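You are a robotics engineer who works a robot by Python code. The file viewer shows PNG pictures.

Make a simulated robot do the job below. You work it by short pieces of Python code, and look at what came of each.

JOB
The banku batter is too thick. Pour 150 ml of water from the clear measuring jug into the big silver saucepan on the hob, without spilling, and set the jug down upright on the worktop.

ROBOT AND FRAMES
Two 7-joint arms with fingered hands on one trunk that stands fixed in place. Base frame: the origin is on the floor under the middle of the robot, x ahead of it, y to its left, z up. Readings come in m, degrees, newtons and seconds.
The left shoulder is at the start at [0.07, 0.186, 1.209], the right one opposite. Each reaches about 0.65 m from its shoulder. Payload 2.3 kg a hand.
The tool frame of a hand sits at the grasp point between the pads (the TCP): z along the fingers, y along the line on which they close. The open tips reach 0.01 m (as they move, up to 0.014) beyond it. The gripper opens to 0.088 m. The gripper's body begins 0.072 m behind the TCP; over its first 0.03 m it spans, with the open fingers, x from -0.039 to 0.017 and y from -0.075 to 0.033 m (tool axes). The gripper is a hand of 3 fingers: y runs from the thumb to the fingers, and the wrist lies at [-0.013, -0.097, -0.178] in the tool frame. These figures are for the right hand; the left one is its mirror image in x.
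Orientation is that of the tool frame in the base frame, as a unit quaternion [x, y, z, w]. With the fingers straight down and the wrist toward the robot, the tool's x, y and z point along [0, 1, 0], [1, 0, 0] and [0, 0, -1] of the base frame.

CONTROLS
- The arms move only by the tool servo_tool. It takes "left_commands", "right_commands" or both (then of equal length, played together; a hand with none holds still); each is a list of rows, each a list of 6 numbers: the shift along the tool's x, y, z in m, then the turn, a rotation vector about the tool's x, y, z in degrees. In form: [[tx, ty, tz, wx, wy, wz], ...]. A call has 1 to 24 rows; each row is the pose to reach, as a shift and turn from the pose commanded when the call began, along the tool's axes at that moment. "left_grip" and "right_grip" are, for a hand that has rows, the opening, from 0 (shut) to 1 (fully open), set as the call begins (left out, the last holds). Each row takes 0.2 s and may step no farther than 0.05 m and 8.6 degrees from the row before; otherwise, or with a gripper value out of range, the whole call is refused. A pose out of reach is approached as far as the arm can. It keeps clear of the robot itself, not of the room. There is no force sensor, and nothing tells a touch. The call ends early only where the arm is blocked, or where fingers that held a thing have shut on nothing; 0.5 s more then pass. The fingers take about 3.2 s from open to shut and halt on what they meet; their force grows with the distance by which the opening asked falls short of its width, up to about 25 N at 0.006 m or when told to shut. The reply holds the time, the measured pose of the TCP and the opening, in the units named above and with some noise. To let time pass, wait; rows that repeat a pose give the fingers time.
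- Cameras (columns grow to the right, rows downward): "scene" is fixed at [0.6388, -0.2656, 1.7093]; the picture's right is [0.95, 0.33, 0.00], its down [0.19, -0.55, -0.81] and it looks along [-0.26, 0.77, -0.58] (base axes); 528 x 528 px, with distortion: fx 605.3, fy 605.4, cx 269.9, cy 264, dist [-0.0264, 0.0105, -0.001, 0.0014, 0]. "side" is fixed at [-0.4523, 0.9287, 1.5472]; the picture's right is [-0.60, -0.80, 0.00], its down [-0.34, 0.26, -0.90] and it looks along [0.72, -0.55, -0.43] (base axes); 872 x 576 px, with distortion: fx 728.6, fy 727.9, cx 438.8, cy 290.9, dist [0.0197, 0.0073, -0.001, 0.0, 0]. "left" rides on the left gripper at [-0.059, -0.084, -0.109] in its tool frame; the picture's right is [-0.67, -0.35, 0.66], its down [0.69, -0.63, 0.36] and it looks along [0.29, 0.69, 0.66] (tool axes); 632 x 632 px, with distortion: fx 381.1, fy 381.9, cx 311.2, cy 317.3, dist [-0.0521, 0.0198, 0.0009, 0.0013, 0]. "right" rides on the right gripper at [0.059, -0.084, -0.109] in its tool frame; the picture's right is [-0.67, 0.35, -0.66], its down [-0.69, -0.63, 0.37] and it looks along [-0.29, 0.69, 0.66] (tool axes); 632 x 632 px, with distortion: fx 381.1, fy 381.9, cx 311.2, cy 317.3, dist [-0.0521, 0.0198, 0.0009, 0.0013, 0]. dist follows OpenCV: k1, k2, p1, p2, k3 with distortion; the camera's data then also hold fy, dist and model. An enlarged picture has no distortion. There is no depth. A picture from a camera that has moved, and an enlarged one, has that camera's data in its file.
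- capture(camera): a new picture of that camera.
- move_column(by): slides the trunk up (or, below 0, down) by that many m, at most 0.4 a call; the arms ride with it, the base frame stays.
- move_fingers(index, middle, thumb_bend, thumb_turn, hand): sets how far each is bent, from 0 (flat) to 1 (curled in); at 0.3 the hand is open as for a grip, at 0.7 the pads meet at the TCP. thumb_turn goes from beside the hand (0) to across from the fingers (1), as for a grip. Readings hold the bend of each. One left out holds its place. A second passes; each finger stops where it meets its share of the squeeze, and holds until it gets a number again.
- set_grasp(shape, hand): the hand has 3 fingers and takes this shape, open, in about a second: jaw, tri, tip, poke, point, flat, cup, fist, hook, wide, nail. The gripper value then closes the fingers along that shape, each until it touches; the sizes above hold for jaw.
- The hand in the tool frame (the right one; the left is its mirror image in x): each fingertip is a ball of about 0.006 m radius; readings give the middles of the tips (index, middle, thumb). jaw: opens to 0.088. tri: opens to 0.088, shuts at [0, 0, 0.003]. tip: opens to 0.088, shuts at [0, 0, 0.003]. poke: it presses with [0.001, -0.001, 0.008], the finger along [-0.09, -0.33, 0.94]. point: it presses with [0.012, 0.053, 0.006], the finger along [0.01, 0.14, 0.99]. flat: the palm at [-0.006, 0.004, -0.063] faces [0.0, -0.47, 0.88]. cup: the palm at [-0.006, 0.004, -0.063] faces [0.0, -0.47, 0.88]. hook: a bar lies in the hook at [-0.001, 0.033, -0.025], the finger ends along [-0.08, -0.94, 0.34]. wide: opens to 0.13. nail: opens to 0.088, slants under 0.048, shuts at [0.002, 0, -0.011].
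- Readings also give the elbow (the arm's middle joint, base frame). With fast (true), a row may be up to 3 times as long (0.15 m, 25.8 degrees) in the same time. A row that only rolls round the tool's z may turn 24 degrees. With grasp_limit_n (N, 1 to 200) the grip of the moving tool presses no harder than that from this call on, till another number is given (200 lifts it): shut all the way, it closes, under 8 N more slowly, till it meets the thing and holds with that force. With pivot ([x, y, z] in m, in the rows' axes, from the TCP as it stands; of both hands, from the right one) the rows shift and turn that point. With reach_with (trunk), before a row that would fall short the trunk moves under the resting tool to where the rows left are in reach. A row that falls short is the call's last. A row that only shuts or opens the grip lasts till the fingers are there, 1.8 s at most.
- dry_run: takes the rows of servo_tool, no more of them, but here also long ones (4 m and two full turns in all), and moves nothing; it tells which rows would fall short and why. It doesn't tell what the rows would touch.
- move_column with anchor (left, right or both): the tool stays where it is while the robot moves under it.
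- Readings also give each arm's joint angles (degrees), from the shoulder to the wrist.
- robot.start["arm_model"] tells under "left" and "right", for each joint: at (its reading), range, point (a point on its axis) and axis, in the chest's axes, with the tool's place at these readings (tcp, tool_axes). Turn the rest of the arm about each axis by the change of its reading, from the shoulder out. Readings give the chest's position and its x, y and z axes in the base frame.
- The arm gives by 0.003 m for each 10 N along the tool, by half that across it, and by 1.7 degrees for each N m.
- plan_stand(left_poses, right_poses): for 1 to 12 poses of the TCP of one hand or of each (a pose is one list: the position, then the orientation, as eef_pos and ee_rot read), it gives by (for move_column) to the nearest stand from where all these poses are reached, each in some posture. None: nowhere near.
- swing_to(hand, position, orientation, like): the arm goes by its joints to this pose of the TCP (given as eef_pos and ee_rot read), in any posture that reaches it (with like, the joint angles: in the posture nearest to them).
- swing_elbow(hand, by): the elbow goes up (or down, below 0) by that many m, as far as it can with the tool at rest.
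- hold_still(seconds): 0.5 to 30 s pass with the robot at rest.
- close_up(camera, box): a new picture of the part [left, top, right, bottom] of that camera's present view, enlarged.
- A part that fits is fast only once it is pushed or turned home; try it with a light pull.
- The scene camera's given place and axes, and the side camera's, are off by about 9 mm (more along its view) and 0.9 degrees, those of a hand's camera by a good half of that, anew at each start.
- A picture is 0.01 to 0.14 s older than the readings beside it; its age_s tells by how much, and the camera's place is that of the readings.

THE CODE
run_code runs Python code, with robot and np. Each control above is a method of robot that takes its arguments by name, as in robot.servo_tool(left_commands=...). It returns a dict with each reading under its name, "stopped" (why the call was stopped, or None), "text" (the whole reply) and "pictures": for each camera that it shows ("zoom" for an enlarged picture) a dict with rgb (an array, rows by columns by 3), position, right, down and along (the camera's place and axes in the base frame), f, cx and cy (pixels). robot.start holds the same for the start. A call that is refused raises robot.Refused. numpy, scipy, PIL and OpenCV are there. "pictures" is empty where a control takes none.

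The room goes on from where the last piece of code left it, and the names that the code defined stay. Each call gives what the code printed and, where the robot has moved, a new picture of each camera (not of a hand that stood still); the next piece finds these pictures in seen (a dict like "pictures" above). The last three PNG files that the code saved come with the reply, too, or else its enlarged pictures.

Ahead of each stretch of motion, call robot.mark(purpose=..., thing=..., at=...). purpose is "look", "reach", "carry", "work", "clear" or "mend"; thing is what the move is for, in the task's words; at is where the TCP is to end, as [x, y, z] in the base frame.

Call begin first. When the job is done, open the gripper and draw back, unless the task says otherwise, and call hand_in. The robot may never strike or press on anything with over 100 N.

Request:
begin()

```text
The code runs in /workdir/runs/start0.
t: 0.0
left_eef_pos: [0.2606, 0.3725, 1.2829]
left_ee_rot: [0.707, 0.707, 0.0, 0.001]
left_gripper_width: 0.0877
left_shape: jaw
left_bend: [0.3, 0.3, 0.3, 0.97]
left_fingertips: [[-0.0053, 0.049, 0.0015], [0.0092, 0.0503, 0.0025], [0.0005, -0.0497, 0.0012]]
left_joint angles: [152.2, -8.1, -99.4, 94.4, -116.1, 99.9, 89.2]
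left_elbow: [0.1753, 0.1758, 1.4115]
right_eef_pos: [0.3782, 0.0312, 1.2833]
right_ee_rot: [0.707, 0.707, 0.0, 0.0]
right_gripper_width: 0.0876
right_shape: jaw
right_bend: [0.3, 0.3, 0.3, 0.97]
right_fingertips: [[0.0054, 0.0493, 0.002], [-0.0094, 0.0497, 0.0033], [-0.0003, -0.05, 0.0014]]
right_joint angles: [162.0, -3.7, 56.7, 71.8, -43.8, -73.8, 57.8]
right_elbow: [0.1524, -0.1522, 1.4204]
trunk travel left (down, up): [-0.767, 0.073]
chest position: [0.0031, 0.0033, 1.2092]
chest axes: [[1.0, 0.0004, -0.0032], [-0.0004, 1.0, -0.0021], [0.0032, 0.0021, 1.0]]
at 0 s; pictures: scene, right, left, side
```

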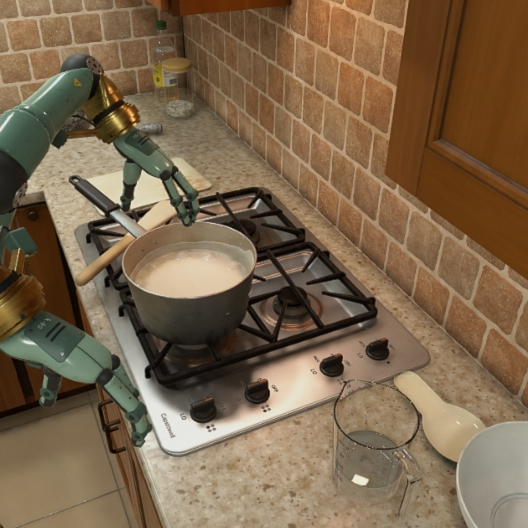

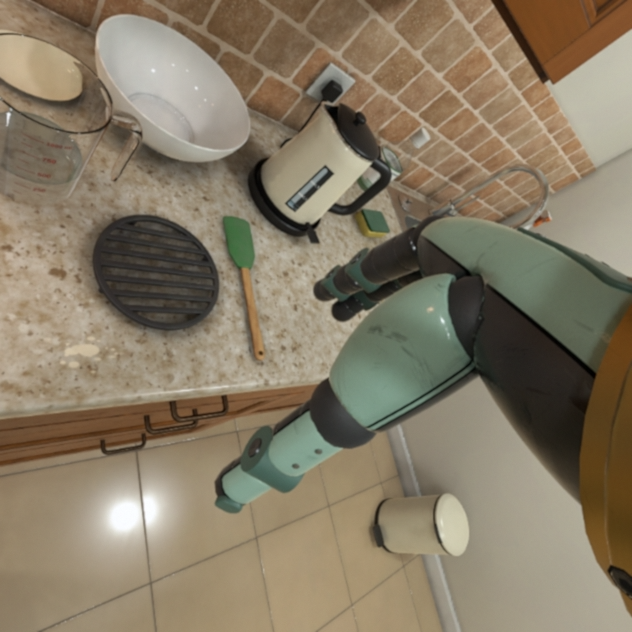

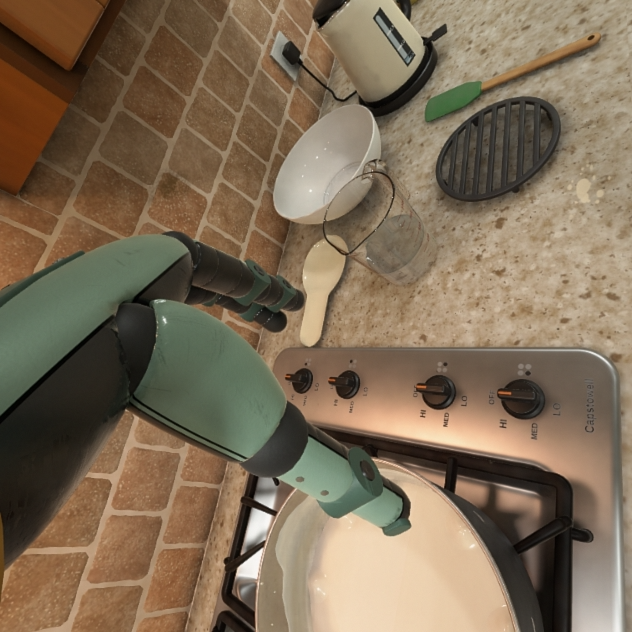

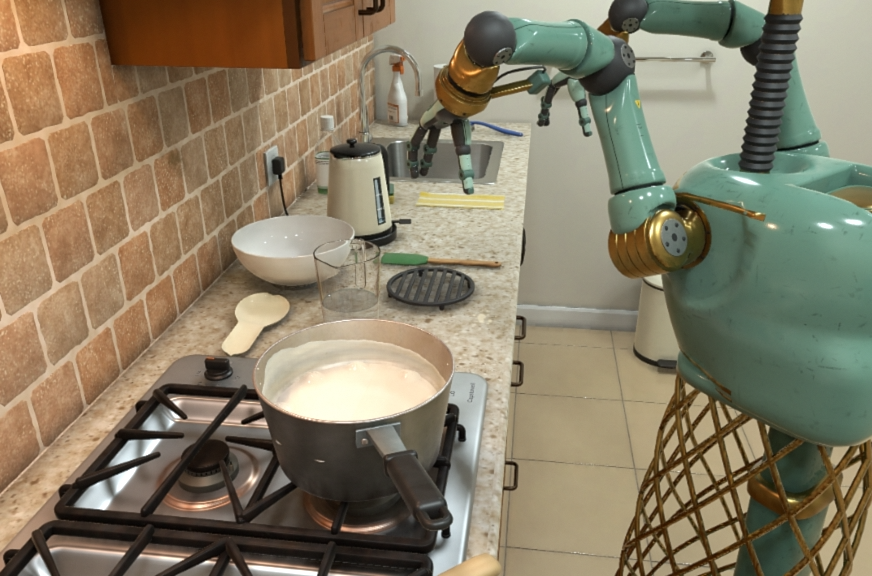

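```python
import numpy as np, cv2, json
from PIL import Image
print(robot.start.keys())
for k,v in robot.start['pictures'].items():
    print(k,{a:(b if a!='rgb' else b.shape) for a,b in v.items()})
print(robot.start['arm_model'])
S0=robot.start['pictures']
def zoom(cam,box,name):
    r=robot.close_up(camera=cam,box=box)
    p=r['pictures']['zoom']
    Image.fromarray(p['rgb']).save(name)
    return p
z1=zoom('scene',[310,365,450,525],'z1.png')
z2=zoom('right',[0,10,200,230],'z2.png')
z3=zoom('left',[305,140,460,300],'z3.png')
for z in (z1,z2,z3): print({a:(b if a!='rgb' else b.shape) for a,b in z.items()})
```

```text
dict_keys(['stopped', 'text', 't', 'left_eef_pos', 'left_ee_rot', 'left_gripper_width', 'left_shape', 'left_bend', 'left_fingertips', 'left_joint angles', 'left_elbow', 'right_eef_pos', 'right_ee_rot', 'right_gripper_width', 'right_shape', 'right_bend', 'right_fingertips', 'right_joint angles', 'right_elbow', 'trunk travel left (down, up)', 'chest position', 'chest axes', 'pictures', 'arm_model'])
scene {'position': array([ 0.6388, -0.2656,  1.7093]), 'right': array([0.9455, 0.3257, 0.    ]), 'down': array([ 0.1896, -0.5502, -0.8132]), 'along': array([-0.2649,  0.7689, -0.5819]), 'f': 605.3, 'cx': 269.9, 'cy': 264.0, 'fy': 605.4, 'dist': array([-0.0264,  0.0105, -0.001 ,  0.0014,  0.    ]), 'model': 'radial', 'age_s': 0.058, 'rgb': (528, 528, 3)}
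right {'position': array([0.2941, 0.0891, 1.3919]), 'right': array([ 0.3486, -0.669 ,  0.6564]), 'down': array([-0.6297, -0.6859, -0.3647]), 'along': array([ 0.6942, -0.2862, -0.6604]), 'f': 381.1, 'cx': 311.2, 'cy': 317.3, 'fy': 381.9, 'dist': array([-0.0521,  0.0198,  0.0009,  0.0013,  0.    ]), 'model': 'radial', 'age_s': 0.044, 'rgb': (632, 632, 3)}
left {'position': array([0.1764, 0.3155, 1.3914]), 'right': array([-0.3482, -0.6709, -0.6547]), 'down': array([-0.6299,  0.6847, -0.3666]), 'along': array([ 0.6942,  0.2848, -0.6611]), 'f': 381.1, 'cx': 311.2, 'cy': 317.3, 'fy': 381.9, 'dist': array([-0.0521,  0.0198,  0.0009,  0.0013,  0.    ]), 'model': 'radial', 'age_s': 0.032, 'rgb': (632, 632, 3)}
side {'position': array([-0.4523,  0.9287,  1.5472]), 'right': array([-0.6043, -0.7967,  0.    ]), 'down': array([-0.3418,  0.2593, -0.9033]), 'along': array([ 0.7197, -0.5459, -0.429 ]), 'f': 728.6, 'cx': 438.8, 'cy': 290.9, 'fy': 727.9, 'dist': array([ 0.0197,  0.0073, -0.001 ,  0.    ,  0.    ]), 'model': 'radial', 'age_s': 0.05, 'rgb': (576, 872, 3)}
{'left': {'at': [152.19, -8.06, -99.39, 94.44, -116.15, 99.92, 89.2], 'range': [[-66.0, 170.0], [-23.0, 147.0], [-147.0, 147.0], [2.0, 144.0], [-164.0, 164.0], [-115.0, 115.0], [-172.0, 172.0]], 'point': [[0.0662, 0.1297, 0.0002], [0.0662, 0.1834, 0.0003], [0.0977, 0.1736, 0.0605], [0.1694, 0.1734, 0.2056], [0.1719, 0.2384, 0.235], [0.1553, 0.3798, 0.2539], [0.1887, 0.38, 0.2102]], 'axis': [[0.0, -1.0, -0.0021], [-0.886, -0.001, 0.4637], [-0.4591, 0.142, -0.877], [-0.8847, -0.1624, 0.4369], [0.1157, -0.9845, -0.1318], [-0.7952, -0.0123, -0.6062], [-0.6062, -0.0027, 0.7953]], 'slides': [False, False, False, False, False, False, False], 'tcp': [0.2532, 0.3677, 0.0766], 'tool_axes': [[-0.0003, 1.0, 0.0032], [1.0, 0.0003, 0.0055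], [0.0055, 0.0032, -1.0]]}, 'right': {'at': [162.01, -3.67, 56.68, 71.78, -43.78, -73.78, 57.78], 'range': [[-66.0, 170.0], [-23.0, 147.0], [-147.0, 147.0], [2.0, 144.0], [-164.0, 164.0], [-115.0, 115.0], [-172.0, 172.0]], 'point': [[0.0662, -0.1348, -0.0004], [0.0662, -0.1885, -0.0005], [0.0871, -0.1842, 0.0648], [0.1477, -0.1551, 0.212], [0.1897, -0.1049, 0.2404], [0.2725, 0.0117, 0.2535], [0.3058, 0.0119, 0.2097]], 'axis': [[0.0, -1.0, -0.0021], [0.9521, 0.0006, -0.3058], [0.3052, 0.062, 0.9503], [-0.8063, 0.5477, 0.2232], [0.5767, 0.8119, 0.0908], [0.6731, -0.5352, 0.5103], [0.6056, 0.0029, -0.7957]], 'slides': [False, False, False, False, False, False, False], 'tcp': [0.3702, 0.0251, 0.0762], 'tool_axes': [[0.0002, 1.0, 0.0038], [1.0, -0.0002, 0.0048], [0.0048, 0.0038, -1.0]]}}
{'position': array([ 0.6388, -0.2656,  1.7093]), 'right': array([0.9455, 0.3257, 0.    ]), 'down': array([ 0.1896, -0.5502, -0.8132]), 'along': array([-0.2649,  0.7689, -0.5819]), 'f': 1975.2, 'cx': -96.8, 'cy': -329.9, 'age_s': 0.058, 'rgb': (528, 528, 3)}
{'position': array([0.2941, 0.0891, 1.3919]), 'right': array([ 0.3486, -0.669 ,  0.6564]), 'down': array([-0.6297, -0.6859, -0.3647]), 'along': array([ 0.6942, -0.2862, -0.6604]), 'f': 1041.1, 'cx': 908.6, 'cy': 871.9, 'age_s': 0.044, 'rgb': (632, 632, 3)}
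{'position': array([0.1764, 0.3155, 1.3914]), 'right': array([-0.3482, -0.6709, -0.6547]), 'down': array([-0.6299,  0.6847, -0.3666]), 'along': array([ 0.6942,  0.2848, -0.6611]), 'f': 1479.5, 'cx': 34.9, 'cy': 699.1, 'age_s': 0.032, 'rgb': (632, 632, 3)}
at 0 s; pictures: z1.png, z2.png, z3.png
```

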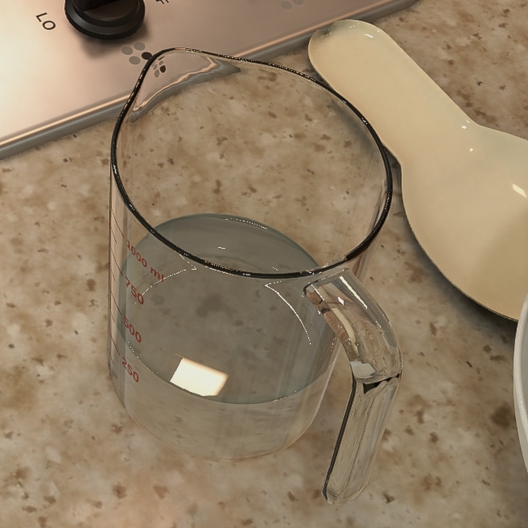

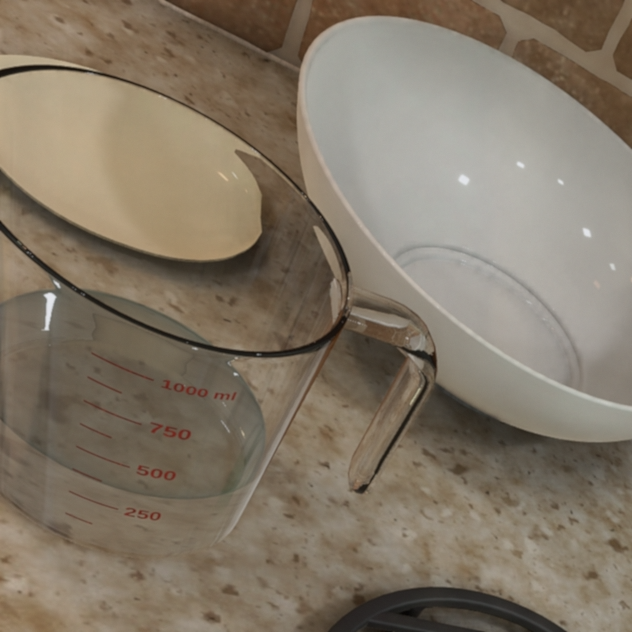

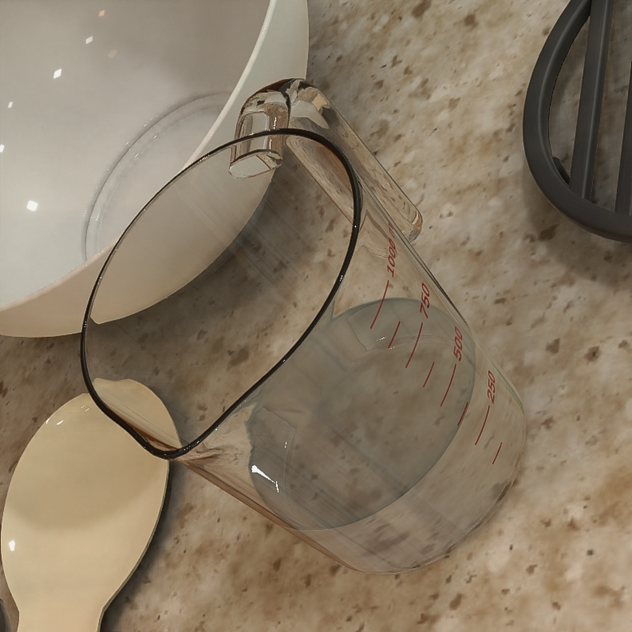

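```python
z4=zoom('side',[295,225,405,335],'z4.png')
z5=zoom('right',[0,110,106,216],'z5.png')
z6=zoom('left',[350,190,456,296],'z6.png')
for z in (z4,z5,z6): print({a:(b if a!='rgb' else b.shape) for a,b in z.items()})
```

```text
{'position': array([-0.4523,  0.9287,  1.5472]), 'right': array([-0.6043, -0.7967,  0.    ]), 'down': array([-0.3418,  0.2593, -0.9033]), 'along': array([ 0.7197, -0.5459, -0.429 ]), 'f': 3819.0, 'cx': 901.0, 'cy': 345.3, 'age_s': 0.05, 'rgb': (577, 872, 3)}
{'position': array([0.2941, 0.0891, 1.3919]), 'right': array([ 0.3486, -0.669 ,  0.6564]), 'down': array([-0.6297, -0.6859, -0.3647]), 'along': array([ 0.6942, -0.2862, -0.6604]), 'f': 2113.0, 'cx': 1792.5, 'cy': 1197.7, 'age_s': 0.044, 'rgb': (632, 632, 3)}
{'position': array([0.1764, 0.3155, 1.3914]), 'right': array([-0.3482, -0.6709, -0.6547]), 'down': array([-0.6299,  0.6847, -0.3666]), 'along': array([ 0.6942,  0.2848, -0.6611]), 'f': 2238.3, 'cx': -228.0, 'cy': 756.2, 'age_s': 0.032, 'rgb': (632, 632, 3)}
at 0 s; pictures: z4.png, z5.png, z6.png
```

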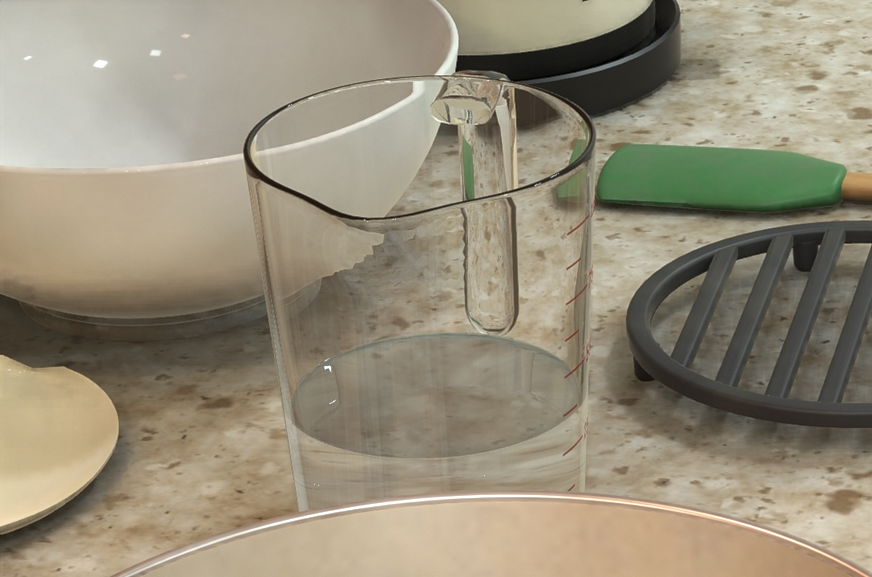

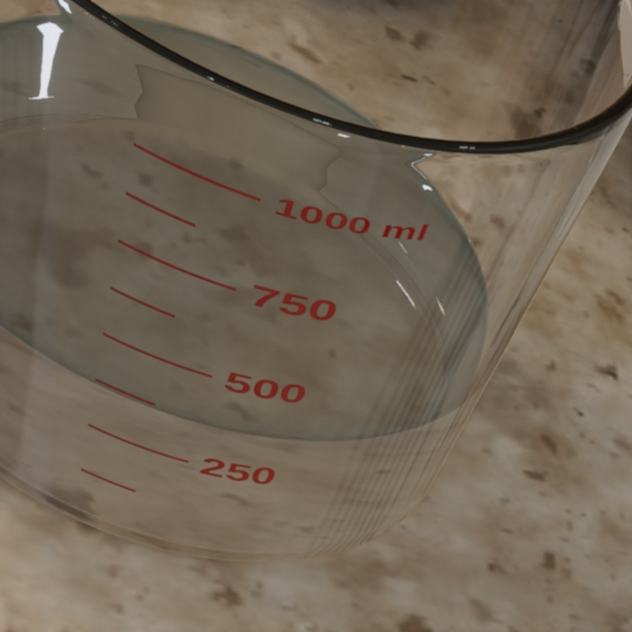

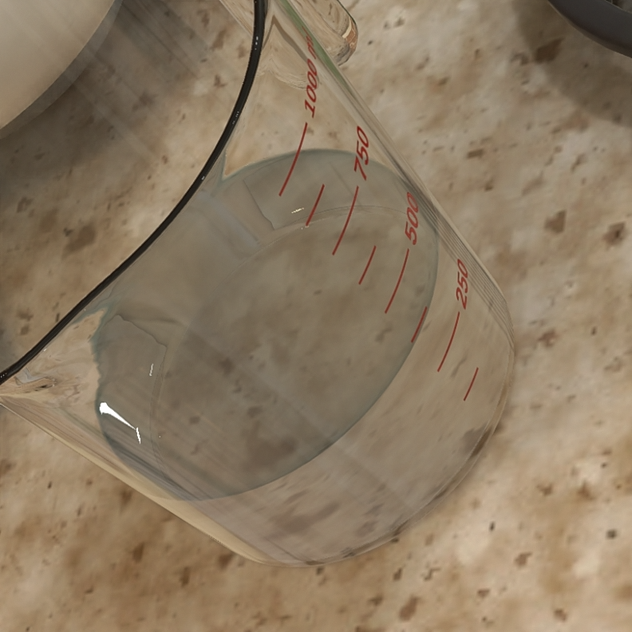

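```python
from scipy.spatial.transform import Rotation as Rot
from scipy.optimize import least_squares
def Rm(p): return np.array([p['right'],p['down'],p['along']])
def ray(p,uv):
    K=np.array([[p['f'],0,p['cx']],[0,p.get('fy',p['f']),p['cy']],[0,0,1.]])
    d=p.get('dist',None)
    n=cv2.undistortPoints(np.array(uv,float).reshape(-1,1,2),K,None if d is None else np.array(d,float)).reshape(-1,2)
    v=np.c_[n,np.ones(len(n))]@Rm(p)
    v/=np.linalg.norm(v,axis=1)[:,None]
    return v if np.ndim(uv)>1 else v[0]
def proj(p,X):
    X=np.atleast_2d(np.array(X,float)); c=(X-p['position'])@Rm(p).T
    x=c[:,0]/c[:,2];y=c[:,1]/c[:,2]
    d=p.get('dist',None)
    if d is not None:
        k1,k2,p1,p2,k3=d; r2=x*x+y*y; s=1+k1*r2+k2*r2*r2+k3*r2**3
        x,y=x*s+2*p1*x*y+p2*(r2+2*x*x), y*s+p1*(r2+2*y*y)+2*p2*x*y
    return np.c_[p['f']*x+p['cx'],p.get('fy',p['f'])*y+p['cy']]
def tri(obs):
    A=np.zeros((3,3));b=np.zeros(3)
    for p,uv in obs:
        d=ray(p,uv);M=np.eye(3)-np.outer(d,d);A+=M;b+=M@p['position']
    X=np.linalg.solve(A,b)
    e=[np.linalg.norm(np.cross(X-p['position'],ray(p,uv))) for p,uv in obs]
    return X,np.array(e)
def onz(p,uv,z):
    d=ray(p,uv); t=(z-p['position'][2])/d[...,2]
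    return p['position']+d*np.array(t)[...,None]
np.set_printoptions(precision=4,suppress=True,linewidth=160)
tR=[(134,144),(260,200),(126,193),(195,225),(118,240),(236,290),(111,288),(175,317),(103,333),(211,376),(96,379),(154,404),(89,425),(188,462),(81,469),(135,491)]
tL=[(280,195),(306,123),(306,225),(324,185),(334,254),(358,186),(360,284),(375,246),(386,313),(408,250),(412,342),(426,307),(438,371),(459,312),(464,400),(478,368)]
for a,b in zip(tR,tL): print(*tri([(z5,a),(z6,b)]))
print('spout',*tri([(z1,(165,50)),(z3,(170,455)),(z4,(355,217))]))
print('handle end',*tri([(z1,(342,498)),(z2,(357,485)),(z3,(412,232)),(z4,(492,330))]))
print('spat hole',*tri([(S0['right'],(260,353)),(S0['left'],(591,41))]))
print('drop',*tri([(S0['right'],(84,350)),(S0['left'],(584,190))]))
z7=zoom('scene',[100,190,290,380],'z7.png')
z8=zoom('side',[235,300,485,550],'z8.png')
z9=zoom('left',[240,330,632,632],'z9.png')
```

```text
[0.556  0.2961 1.0384] [0.0005 0.0005]
[0.5656 0.2812 1.0386] [0.0007 0.0007]
[0.5567 0.2964 1.0256] [0.0005 0.0005]
[0.5613 0.2876 1.0259] [0.0005 0.0005]
[0.557  0.2964 1.0129] [0.0003 0.0003]
[0.5665 0.2819 1.013 ] [0.0006 0.0006]
[0.558  0.2968 0.9989] [0.0003 0.0003]
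[0.5627 0.2883 0.9993] [0.0006 0.0006]
[0.5585 0.297  0.9853] [0.0002 0.0002]
[0.5676 0.2831 0.9855] [0.0005 0.0005]
[0.5593 0.2972 0.9708] [0.0002 0.0002]
[0.5637 0.2891 0.9713] [0.0004 0.0004]
[0.5602 0.2974 0.9557] [0.0003 0.0003]
[0.5686 0.2839 0.9562] [0.0005 0.0005]
[0.5607 0.2977 0.9404] [0.0003 0.0003]
[0.565  0.2898 0.9405] [0.0003 0.0003]
spout [0.5564 0.3734 1.0537] [0.0131 0.0081 0.0102]
handle end [0.6726 0.2548 0.9404] [0.0163 0.0048 0.0093 0.0122]
spat hole [ 0.6347 -0.0603  0.9412] [0.0016 0.0016]
drop [0.4751 0.1147 0.9289] [0.0005 0.0005]
at 0 s; pictures: z7.png, z8.png, z9.png
```

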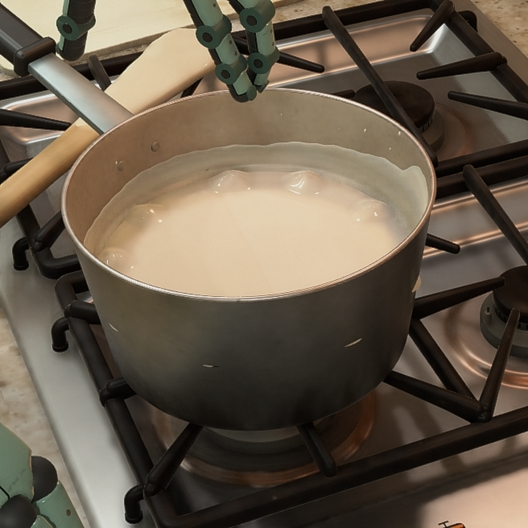

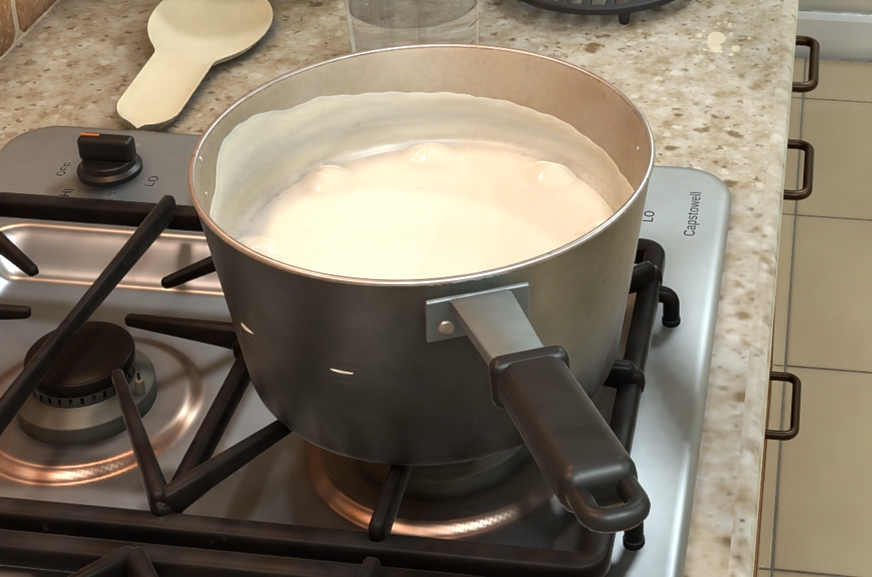

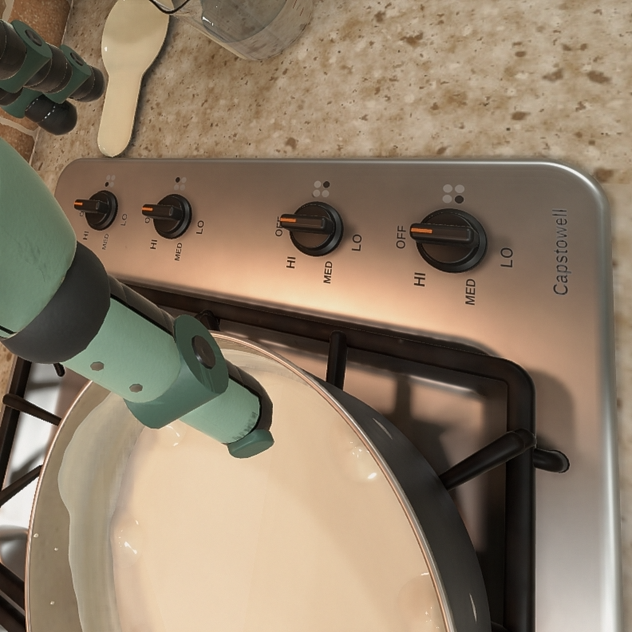

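```python
def zq(cam,box): return robot.close_up(camera=cam,box=box)['pictures']['zoom']
T={}
T['scene']=[zq('scene',b) for b in ([130,352,306,528],[290,352,466,528],[352,280,528,456],[130,250,306,426],[250,250,426,426])]
T['side']=[zq('side',b) for b in ([380,280,560,400],[360,200,540,320],[180,270,360,390])]
T['right']=[zq('right',b) for b in ([0,0,210,210],[0,200,210,410],[180,190,390,400],[0,100,210,310])]
T['left']=[zq('left',b) for b in ([420,0,630,210],[420,160,630,370],[270,170,480,380],[420,320,630,530],[270,320,480,530])]
def ortho(p,z,x0=0.2,x1=0.9,y0=-0.15,y1=0.65,res=0.001):
    xs=np.arange(x1,x0,-res);ys=np.arange(y1,y0,-res)
    Y,X=np.meshgrid(ys,xs)
    uv=proj(p,np.c_[X.ravel(),Y.ravel(),np.full(X.size,z)]).astype(np.float32)
    m1=uv[:,0].reshape(X.shape);m2=uv[:,1].reshape(X.shape)
    im=cv2.remap(p['rgb'],m1,m2,cv2.INTER_LINEAR)
    h,w=p['rgb'].shape[:2]
    return im,(m1>2)&(m1<w-3)&(m2>2)&(m2<h-3)
def mosaic(ps,z,**k):
    out=None
    for p in ps:
        im,m=ortho(p,z,**k)
        if out is None: out=np.zeros_like(im)
        out[m]=im[m]
    return out
O={c:mosaic([S0[c]]+T[c],0.92) for c in T}
Image.fromarray(np.vstack([np.hstack([O['scene'],O['side']]),np.hstack([O['left'],O['right']])])).save('o.png')
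```

```text
at 0 s; pictures: o.png
```

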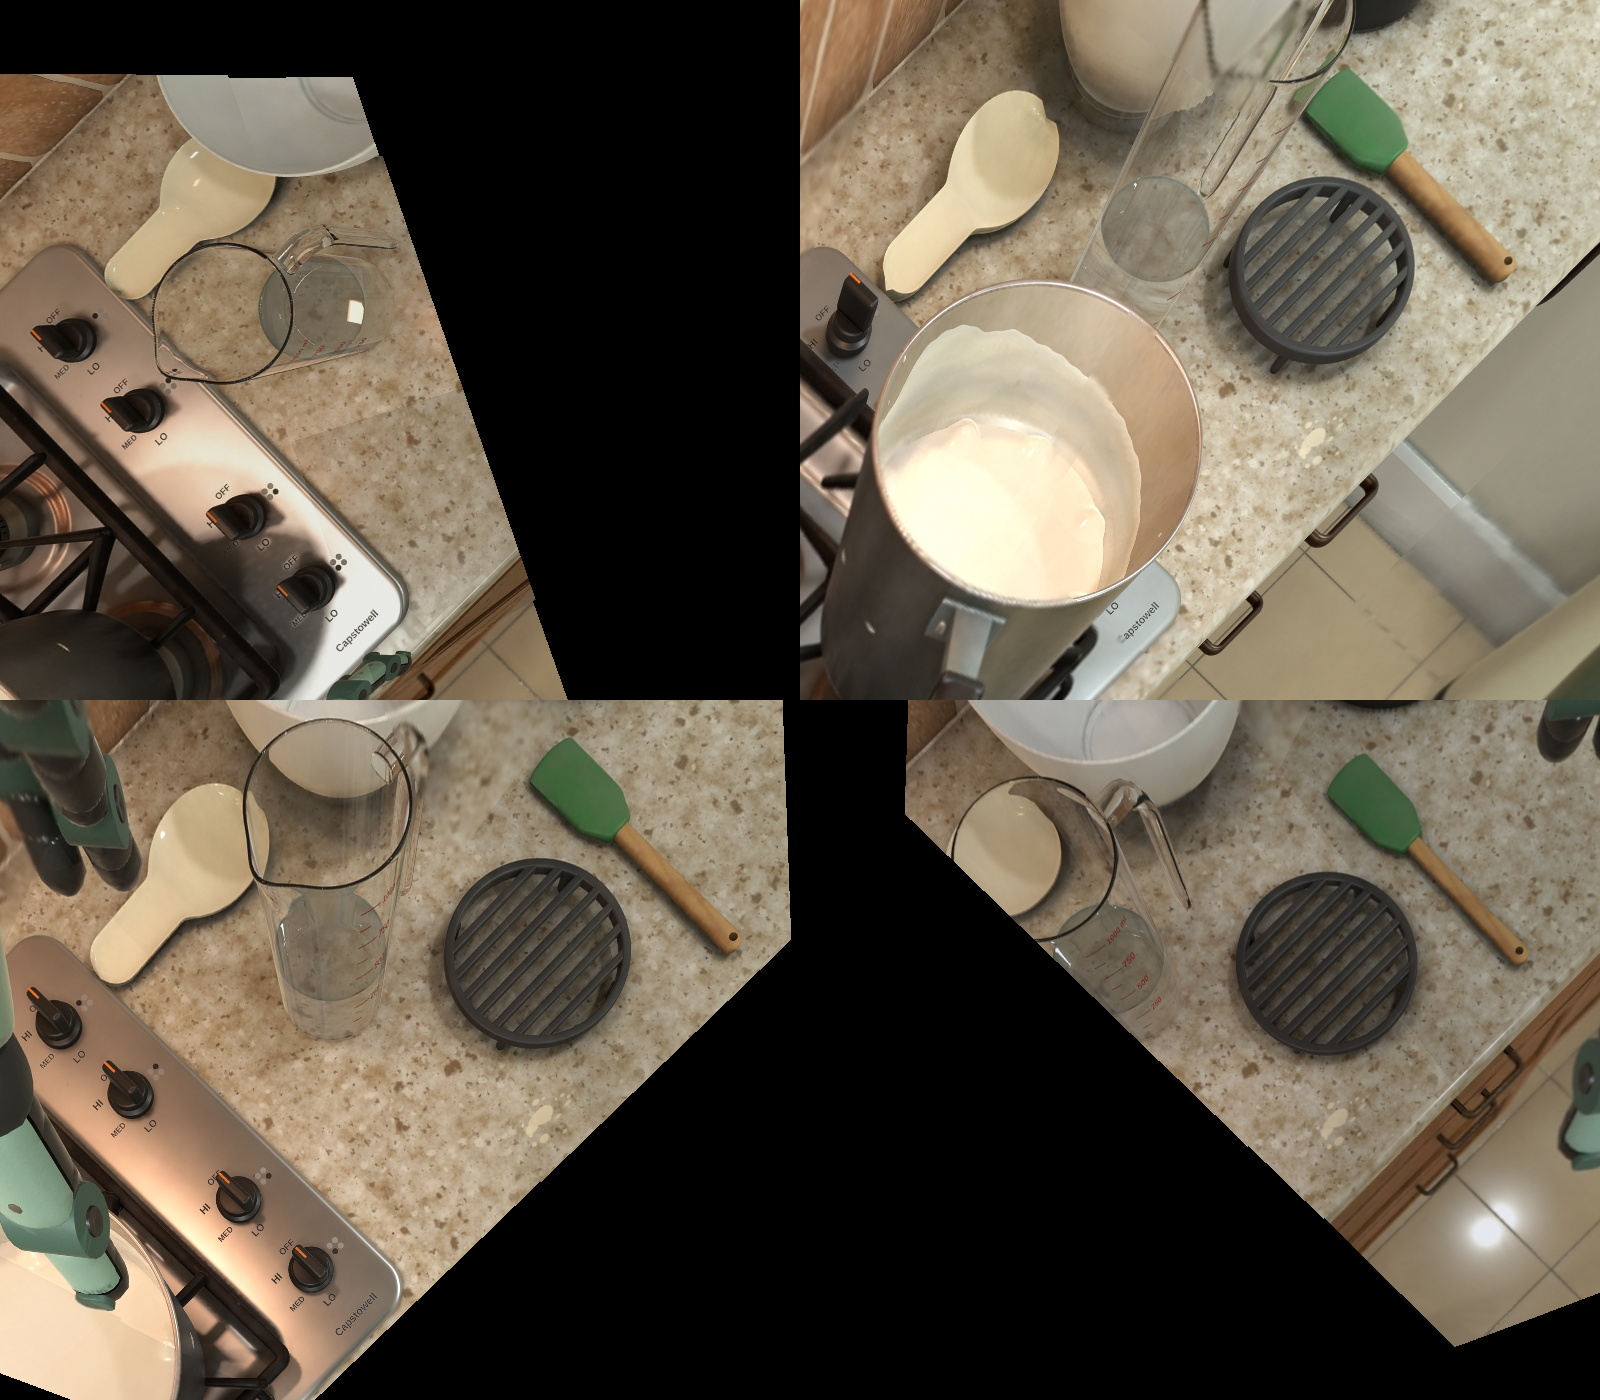

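```python
def hp(im):
    g=cv2.cvtColor(im,cv2.COLOR_RGB2GRAY).astype(np.float32)
    return cv2.GaussianBlur(g,(0,0),1.2)-cv2.GaussianBlur(g,(0,0),8)
H={c:hp(O[c]) for c in O}
def match(a,b,w=18,s=35,step=20,thr=0.75):
    out=[]
    A,B=H[a],H[b]
    for r in range(w+s,A.shape[0]-w-s,step):
        for c in range(w+s,A.shape[1]-w-s,step):
            if (O[a][r-w:r+w,c-w:c+w].sum(2)<120).any(): continue
            t=A[r-w:r+w+1,c-w:c+w+1]
            if t.std()<3: continue
            gx=cv2.Sobel(t,cv2.CV_32F,1,0);gy=cv2.Sobel(t,cv2.CV_32F,0,1)
            ev=np.linalg.eigvalsh([[ (gx*gx).sum(),(gx*gy).sum()],[(gx*gy).sum(),(gy*gy).sum()]])
            if ev[0]/ev[1]<0.35: continue
            m=cv2.matchTemplate(B[r-w-s:r+w+s+1,c-w-s:c+w+s+1],t,cv2.TM_CCOEFF_NORMED)
            _,mx,_,(j,i)=cv2.minMaxLoc(m)
            if mx>thr and 0<i<2*s and 0<j<2*s:
                di=0.5*(m[i-1,j]-m[i+1,j])/(m[i-1,j]-2*m[i,j]+m[i+1,j]);dj=0.5*(m[i,j-1]-m[i,j+1])/(m[i,j-1]-2*m[i,j]+m[i,j+1])
                out.append((r,c,r+i-s+di,c+j-s+dj,mx))
    return np.array(out)
def o2w(r,c,z=0.92): return np.c_[0.9-0.001*r,0.65-0.001*c,np.full(len(r),z)]
M={}
for a,b in [('left','right'),('left','scene'),('left','side'),('right','side'),('right','scene'),('scene','side')]:
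    m=match(a,b);print(a,b,len(m))
    if len(m): M[a,b]=(proj(S0[a],o2w(m[:,0],m[:,1])),proj(S0[b],o2w(m[:,2],m[:,3])),m)
st=robot.start
def tips(r,h):
    R=Rot.from_quat(r[h+'_ee_rot']).as_matrix()
    return np.array(r[h+'_eef_pos'])+np.array(r[h+'_fingertips'])@R.T
ims=[];FZ={}
for cam,h in [('scene','left'),('scene','right'),('side','left'),('side','right'),('left','left'),('right','right')]:
    uv=proj(S0[cam],tips(st,h));c=(uv.min(0)+uv.max(0))/2;s=max((uv.max(0)-uv.min(0)).max()/2+25,45)
    p=zq(cam,[int(c[0]-s),int(c[1]-s),int(c[0]+s),int(c[1]+s)]);FZ[cam,h]=p
    im=p['rgb'].copy()
    for X,u in zip(tips(st,h),proj(p,tips(st,h))):
        cv2.circle(im,(int(u[0]),int(u[1])),int(p['f']*0.006/((X-p['position'])@p['along'])),(255,0,0),1)
    print(cam,h,proj(p,tips(st,h)).round(0).tolist())
    o=np.zeros((632,872,3),np.uint8);o[:im.shape[0],:im.shape[1]]=im;ims.append(o)
Image.fromarray(np.hstack([ims[0][:528,:528],ims[1][:528,:528]])).save('a.png')
Image.fromarray(np.hstack(ims[2:4])).save('b.png')
Image.fromarray(np.hstack([ims[4][:,:632],ims[5][:,:632]])).save('c.png')
```

```text
left right 189
left scene 112
left side 81
right side 99
right scene 33
scene side 17
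scene left [[396.0, 298.0], [420.0, 278.0], [117.0, 235.0]]
scene right [[440.0, 281.0], [414.0, 330.0], [94.0, 199.0]]
side left [[343.0, 241.0], [290.0, 254.0], [590.0, 343.0]]
side right [[300.0, 263.0], [336.0, 261.0], [578.0, 322.0]]
left left [[231.0, 63.0], [186.0, 111.0], [448.0, 569.0]]
right right [[404.0, 62.0], [447.0, 114.0], [188.0, 568.0]]
at 0 s; pictures: a.png, b.png, c.png
```

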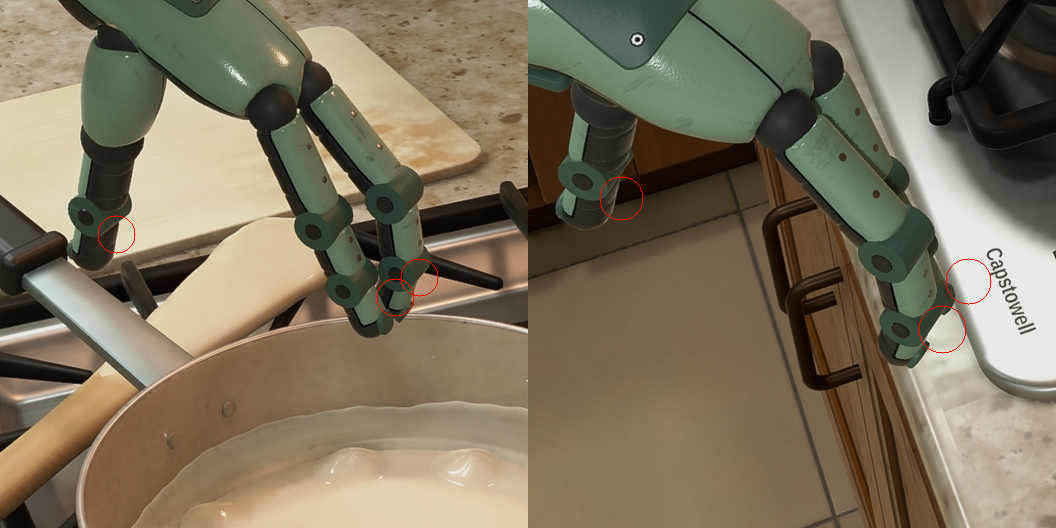

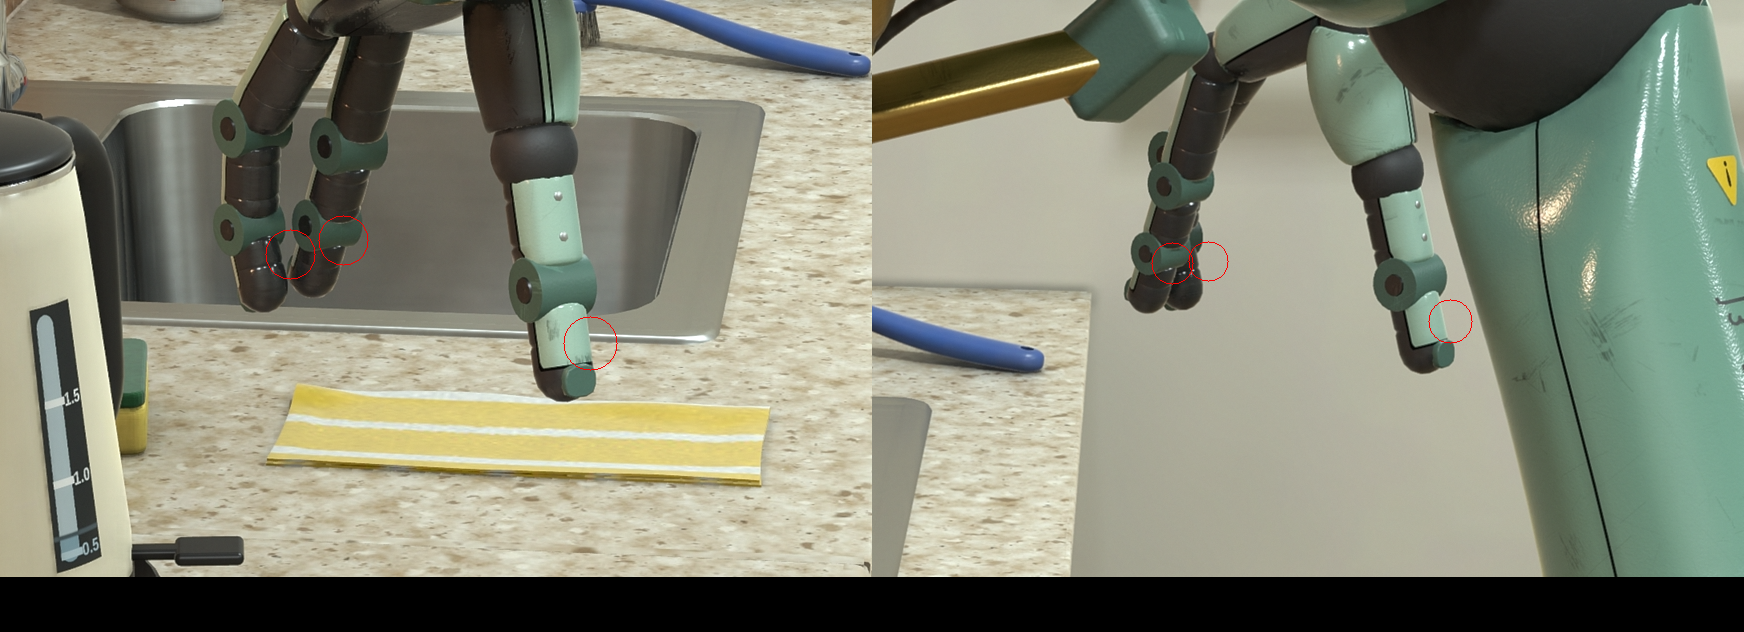

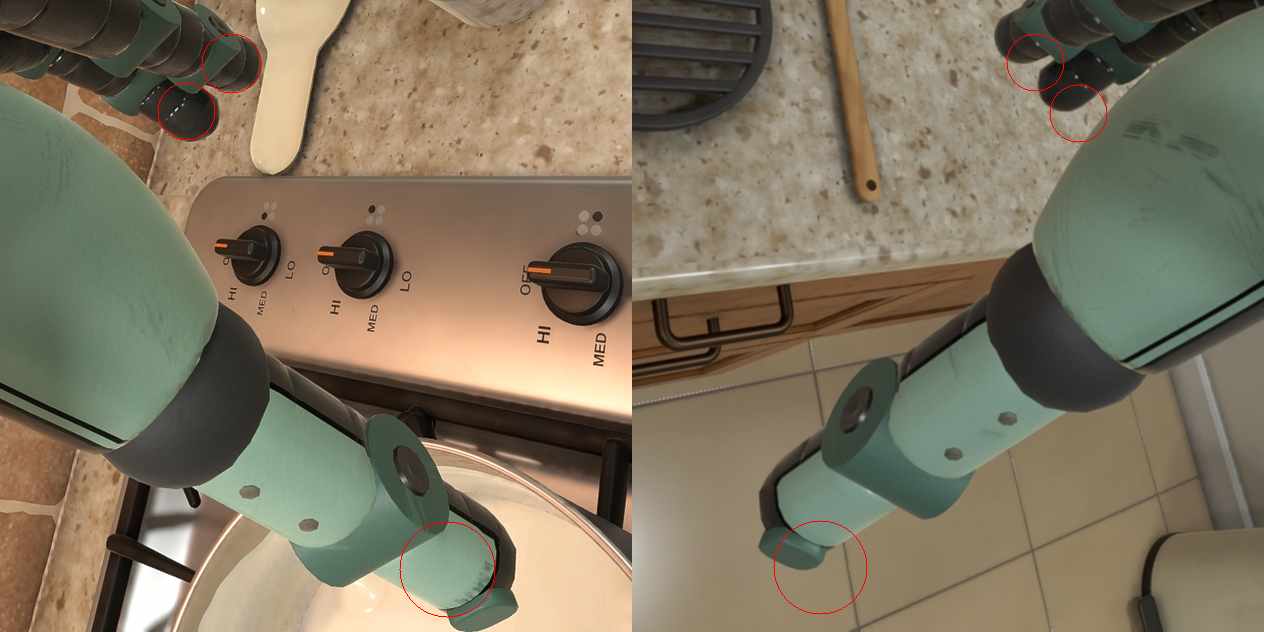

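```python
cams=['scene','side','left','right']
TIP=[('scene','left',0,(369,319)),('scene','left',1,(394,300)),('scene','left',2,(93,251)),('scene','right',1,(377,345)),('scene','right',2,(62,208)),
('side','left',0,(314,273)),('side','left',1,(262,288)),('side','left',2,(562,374)),('side','right',0,(275,292)),('side','right',1,(311,290)),('side','right',2,(551,352)),
('left','left',0,(233,62)),('left','left',1,(189,110)),('left','left',2,(468,566)),('right','right',0,(391,40)),('right','right',1,(435,83)),('right','right',2,(174,506))]
def corr(p,d):
    # d: shift and turn in the camera's own axes
    R=Rm(p);q=dict(p);q['position']=p['position']+d[:3]@R
    R2=Rot.from_rotvec(d[3:]).as_matrix().T@R
    q['right'],q['down'],q['along']=R2;return q
def planepts(k):
    m=M[k][2];W=o2w(m[:,0],m[:,1])
    # keep points off the hob
    u=(W[:,0]-0.33)*0.72-(W[:,1]-0.25)*0.69
    return u>0.02
def res(x,show=False):
    D={c:x[6*i:6*i+6] for i,c in enumerate(cams)};zc=x[24];r=[]
    for c in cams:
        s=1 if c in('scene','side') else 0.55
        r+=list(D[c][:3]/(0.006*s))+list(D[c][3:]/(np.radians(0.6)*s))
    for (a,b),(ua,ub,m) in M.items():
        k=planepts((a,b));z=np.where(k,zc,x[25])
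        e=(onz(corr(S0[a],D[a]),ua,z)-onz(corr(S0[b],D[b]),ub,z))[:,:2]
        if show: print(a,b,k.sum(),np.median(np.linalg.norm(e[k],axis=1)),np.median(np.linalg.norm(e[~k],axis=1)) if (~k).any() else None)
        r+=list((e/0.001).ravel())
    for cam,h,i,uv in TIP:
        p=corr(FZ[cam,h],D[cam]);X=tips(st,h)[i]
        e=(proj(p,X)[0]-uv)/p['f']*((X-p['position'])@p['along'])
        if show: print(cam,h,i,e)
        r+=list(e/0.001)
    for a,b in zip(tR,tL):
        X,e=tri([(corr(z5,D['right']),a),(corr(z6,D['left']),b)]);r.append(e[0]/0.0004)
    return np.array(r)
x0=np.zeros(26);x0[24:]=0.92
s=least_squares(res,x0,loss='soft_l1',x_scale=0.01)
s=least_squares(res,s.x,loss='cauchy',f_scale=1.5,x_scale=0.01)
res(s.x,True);DC={c:s.x[6*i:6*i+6] for i,c in enumerate(cams)};ZC=s.x[24]
for c in cams: print(c,DC[c][:3],np.degrees(DC[c][3:]))
print(s.x[24:])
C=lambda p,c:corr(p,DC[c])
TK=np.array([tri([(C(z5,'right'),a),(C(z6,'left'),b)])[0] for a,b in zip(tR,tL)]);print(TK)
print('spout',*tri([(C(z1,'scene'),(165,50)),(C(z3,'left'),(170,455)),(C(z4,'side'),(355,217))]))
print('handle end',*tri([(C(z1,'scene'),(342,498)),(C(z2,'right'),(357,485)),(C(z3,'left'),(412,232)),(C(z4,'side'),(492,330))]))
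```

```text
left right 189 8.739955507299526e-07 None
left scene 105 4.694005420758726e-06 4.705132366045039e-06
left side 80 1.9295071054493024e-06 3.927563464197331e-06
right side 99 2.023429459584725e-06 None
right scene 33 4.384016941284488e-06 None
scene side 16 6.444885341850248e-06 6.453833260499208e-06
scene left 0 [ 0.0005 -0.0039]
scene left 1 [0.0053 0.0023]
scene left 2 [-0.0934 -0.0003]
scene right 1 [-0.0001  0.0001]
scene right 2 [-0.1423 -0.0263]
side left 0 [ 0.0019 -0.0011]
side left 1 [-0.0062  0.0004]
side left 2 [0.0883 0.0084]
side right 0 [-0.0008 -0.0009]
side right 1 [0.0007 0.0009]
side right 2 [ 0.0756 -0.    ]
left left 0 [ 0.005  -0.0086]
left left 1 [-0.004   0.0009]
left left 2 [0.0497 0.0921]
right right 0 [0.0181 0.0125]
right right 1 [-0.0001 -0.0001]
right right 2 [ 0.1103 -0.0663]
scene [-0.1048 -0.068   0.8311] [52.0887 12.5466  0.2284]
side [-0.0189 -0.1621  0.9617] [10.9889 25.2958  5.4795]
left [-0.0142  0.0003  0.1808] [-0.0059 -0.0101 -0.0038]
right [-0.2608 -0.1648 -0.0004] [-32.7994  46.4166  -0.0007]
[1.281 1.281]
[[0.3067 0.3767 1.281 ]
 [0.3067 0.3767 1.281 ]
 [0.3067 0.3767 1.281 ]
 [0.3067 0.3767 1.281 ]
 [0.3067 0.3767 1.281 ]
 [0.3067 0.3767 1.281 ]
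 [0.3067 0.3767 1.281 ]
 [0.3067 0.3767 1.281 ]
 [0.3067 0.3767 1.281 ]
 [0.3067 0.3767 1.281 ]
 [0.3067 0.3767 1.281 ]
 [0.3067 0.3767 1.281 ]
 [0.3067 0.3767 1.281 ]
 [0.3067 0.3767 1.281 ]
 [0.3067 0.3767 1.281 ]
 [0.3067 0.3767 1.281 ]]
spout [0.3067 0.3767 1.281 ] [0. 0. 0.]
handle end [0.3067 0.3767 1.281 ] [0. 0. 0. 0.]
at 0 s; pictures: none, as the robot has not moved
```

```python
def res(x,show=False):
    D={c:x[6*i:6*i+6] for i,c in enumerate(cams)};zc=x[24];r=[];pr=[]
    for c in cams:
        s=1 if c in('scene','side') else 0.55
        pr+=list(D[c][:3]/(0.006*s))+list(D[c][3:]/(np.radians(0.6)*s))
    for (a,b),(ua,ub,m) in M.items():
        k=planepts((a,b));z=np.where(k,zc,x[25])
        e=proj(corr(S0[b],D[b]),onz(corr(S0[a],D[a]),ua,z))-ub
        if show: print(a,b,k.sum(),np.median(np.linalg.norm(e[k],axis=1)),np.median(np.linalg.norm(e[~k],axis=1)) if (~k).any() else None)
        r+=list((e/0.3).ravel())
    for cam,h,i,uv in TIP:
        p=corr(FZ[cam,h],D[cam]);X=tips(st,h)[i]
        e=(proj(p,X)[0]-uv)/p['f']*((X-FZ[cam,h]['position'])@p['along'])
        if show: print(cam,h,i,e)
        r+=list(e/0.001)
    for a,b in zip(tR,tL):
        X,e=tri([(corr(z5,D['right']),a),(corr(z6,D['left']),b)]);r.append(e[0]/0.0004)
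    r=np.array(r); r=np.sign(r)*np.sqrt(4*np.log1p(r*r/4)) if ROB else np.sign(r)*np.sqrt(2*(np.sqrt(1+r*r)-1))
    return np.r_[pr,r]
ROB=False;s=least_squares(res,x0,x_scale=0.01)
ROB=True;s=least_squares(res,s.x,x_scale=0.01)
res(s.x,True);DC={c:s.x[6*i:6*i+6] for i,c in enumerate(cams)};ZC=s.x[24];BA0=s.x.copy()
for c in cams: print(c,DC[c][:3],np.degrees(DC[c][3:]))
print(s.x[24:])
TK=np.array([tri([(C(z5,'right'),a),(C(z6,'left'),b)])[0] for a,b in zip(tR,tL)]);print(TK)
print('spout',*tri([(C(z1,'scene'),(165,50)),(C(z3,'left'),(170,455)),(C(z4,'side'),(355,217))]))
print('handle end',*tri([(C(z1,'scene'),(342,498)),(C(z2,'right'),(357,485)),(C(z3,'left'),(412,232)),(C(z4,'side'),(492,330))]))
```

```text
left right 189 0.24226445954020068 None
left scene 105 0.19413271896295065 0.49573147879151225
left side 80 0.0778747847908638 1.7478818203905275
right side 99 0.057792169626292356 None
right scene 33 27.864845639826118 None
scene side 16 0.08178071530438596 0.3339312412379274
scene left 0 [0.0001 0.0001]
scene left 1 [-0.0001  0.    ]
scene left 2 [0.0003 0.0002]
scene right 1 [-0.0006 -0.0006]
scene right 2 [-0.0005 -0.0004]
side left 0 [ 0.     -0.0001]
side left 1 [-0.0003 -0.0005]
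side left 2 [-0.      0.0002]
side right 0 [0.     0.0004]
side right 1 [0.0001 0.0002]
side right 2 [ 0.0008 -0.0002]
left left 0 [0.0005 0.0003]
left left 1 [0.0004 0.0004]
left left 2 [-0.0006 -0.0003]
right right 0 [ 0.0002 -0.0006]
right right 1 [-0.0001  0.0009]
right right 2 [ 0.0013 -0.0006]
scene [ 0.0056 -0.0041 -0.0068] [ 0.2771  0.2996 -1.0073]
side [ 0.0035 -0.0021  0.0076] [0.3792 0.161  0.1944]
left [-0.0007  0.0005 -0.0002] [ 0.1029 -0.0796  1.037 ]
right [ 0.0016  0.0067 -0.006 ] [0.3553 0.1288 0.311 ]
[0.9176 0.9174]
[[0.5546 0.2968 1.038 ]
 [0.5646 0.2818 1.0377]
 [0.5555 0.2972 1.0249]
 [0.5603 0.2884 1.0249]
 [0.556  0.2974 1.012 ]
 [0.5658 0.2827 1.0115]
 [0.5572 0.2978 0.9977]
 [0.5621 0.2893 0.9977]
 [0.558  0.2983 0.9837]
 [0.5673 0.2842 0.9834]
 [0.559  0.2986 0.9689]
 [0.5635 0.2904 0.969 ]
 [0.5601 0.299  0.9533]
 [0.5688 0.2853 0.9534]
 [0.5609 0.2994 0.9376]
 [0.5653 0.2915 0.9374]]
spout [0.5595 0.3717 1.0616] [0.0008 0.0009 0.0017]
handle end [0.6745 0.2541 0.9468] [0.0005 0.0004 0.0021 0.002 ]
at 0 s; pictures: none, as the robot has not moved
```

```python
Z1,Z2,Z3,Z4,Z5,Z6=C(z1,'scene'),C(z2,'right'),C(z3,'left'),C(z4,'side'),C(z5,'right'),C(z6,'left')
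Z7,Z8,Z9=C(z7,'scene'),C(z8,'side'),C(z9,'left')
def circ(c,r,n=720):
    t=np.linspace(0,2*np.pi,n,endpoint=False);return np.c_[c[0]+r*np.cos(t),c[1]+r*np.sin(t),np.full(n,c[2])]
def fitcirc(obs,x0):
    def f(x):
        r=[]
        for p,uv in obs:
            P=onz(p,np.array(uv,float),np.full(len(uv),x[2]));r+=list(np.hypot(P[:,0]-x[0],P[:,1]-x[1])-x[3])
        return np.array(r)
    s=least_squares(f,x0);return s.x,s.fun
rim=[(Z1,[(114,160),(125,196),(160,240),(210,266),(270,276),(320,270),(365,243),(389,190),(378,142),(345,102)]),
(Z2,[(40,67),(120,81),(200,115),(280,172),(330,230),(350,290),(325,340),(260,354),(180,339),(100,304),(30,255)]),
(Z3,[(290,131),(335,148),(357,200),(345,265),(310,328),(83,345),(100,275),(150,203),(210,154)]),
(Z4,[(247,150),(275,113),(340,87),(420,77),(540,90),(592,130),(570,168),(520,190)])]
xr,e=fitcirc(rim,[0.6,0.32,1.06,0.06]);print('rim',xr,e.std(),e)
wat=[(Z5,[(0,326),(60,364),(200,421),(260,435),(330,439),(400,431),(487,310),(465,235)]),
(Z6,[(330,149),(270,160),(438,250),(422,323),(380,397),(320,453),(250,488),(200,499),(102,420)]),
(Z4,[(440,335),(360,348),(520,342),(293,402),(340,447),(420,458),(510,447),(560,425)]),
(Z1,[(215,213),(170,221),(270,226),(240,404),(290,394),(180,393)])]
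xw,e=fitcirc(wat,[0.6,0.32,0.97,0.05]);print('water',xw,e.std(),e)
pan=[(Z7,[(63,205),(85,152),(150,110),(300,90),(380,113),(425,155),(435,195),(405,245),(330,284),(240,299),(150,287),(90,255)]),
(Z8,[(192,180),(220,117),(300,68),(430,44),(560,62),(630,105),(654,160),(620,218),(530,264),(400,282),(290,267),(220,230)]),
(Z9,[(26,560),(40,470),(75,400),(250,343),(320,386),(380,462),(425,550),(445,620)])]
xp,e=fitcirc(pan,[0.25,0.5,1.1,0.11]);print('pan',xp,e.std(),e)
def draw(p,curves,scale=1):
    im=cv2.resize(p['rgb'],None,fx=scale,fy=scale,interpolation=cv2.INTER_CUBIC)
    for cu,col in curves:
        for u in (proj(p,cu)+0.5)*scale-0.5:
            if np.all(np.abs(u)<5000): cv2.circle(im,(int(round(u[0])),int(round(u[1]))),1,col,-1)
    return im
h1=C(zq('scene',[370,435,450,525]),'scene');h2=C(zq('right',[85,95,175,190]),'right');h3=C(zq('left',[350,145,430,215]),'left');h4=C(zq('side',[335,232,395,295]),'side')
Image.fromarray(np.hstack([h2['rgb'],h3['rgb']])).save('a.png');Image.fromarray(h1['rgb']).save('b.png');Image.fromarray(h4['rgb']).save('c.png')
```

```text
rim [0.6079 0.3199 1.0613 0.0584] 0.0003936387203020515 [-0.0004 -0.0002  0.001   0.0005  0.      0.0005  0.0001 -0.0001 -0.      0.      0.0003 -0.0003 -0.0003 -0.0004 -0.0002 -0.0004  0.     -0.0003 -0.0004
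  0.0001  0.0004 -0.0006 -0.0003 -0.0001 -0.0003 -0.0002 -0.0001  0.0005 -0.0003 -0.0004 -0.0001 -0.0001  0.0011  0.0005  0.0001 -0.0004  0.0004  0.0003]
water [0.6069 0.3197 0.9652 0.0505] 0.0008455616644835525 [ 0.0003 -0.0002 -0.0007 -0.0002 -0.0001  0.0008 -0.0005 -0.0002 -0.0009 -0.0011  0.0002 -0.0006 -0.0002 -0.0002  0.0001  0.0011 -0.0012 -0.0006 -0.0001
 -0.0003 -0.0004 -0.0006 -0.0014 -0.0003  0.0002  0.0013 -0.0002  0.0021  0.0009  0.0012  0.002 ]
pan [0.2196 0.5397 1.092  0.12  ] 0.0010767019094135956 [ 0.      0.0001 -0.0001  0.0013  0.0009 -0.0006  0.0011  0.0012 -0.0002  0.     -0.0003 -0.0004 -0.0016 -0.0012  0.0005  0.0001 -0.0013 -0.0019  0.0013
  0.0025  0.0015 -0.0006 -0.0012 -0.0018  0.      0.0015 -0.0002  0.0005  0.0012 -0.0004 -0.0005 -0.0014]
at 0 s; pictures: a.png, b.png, c.png
```

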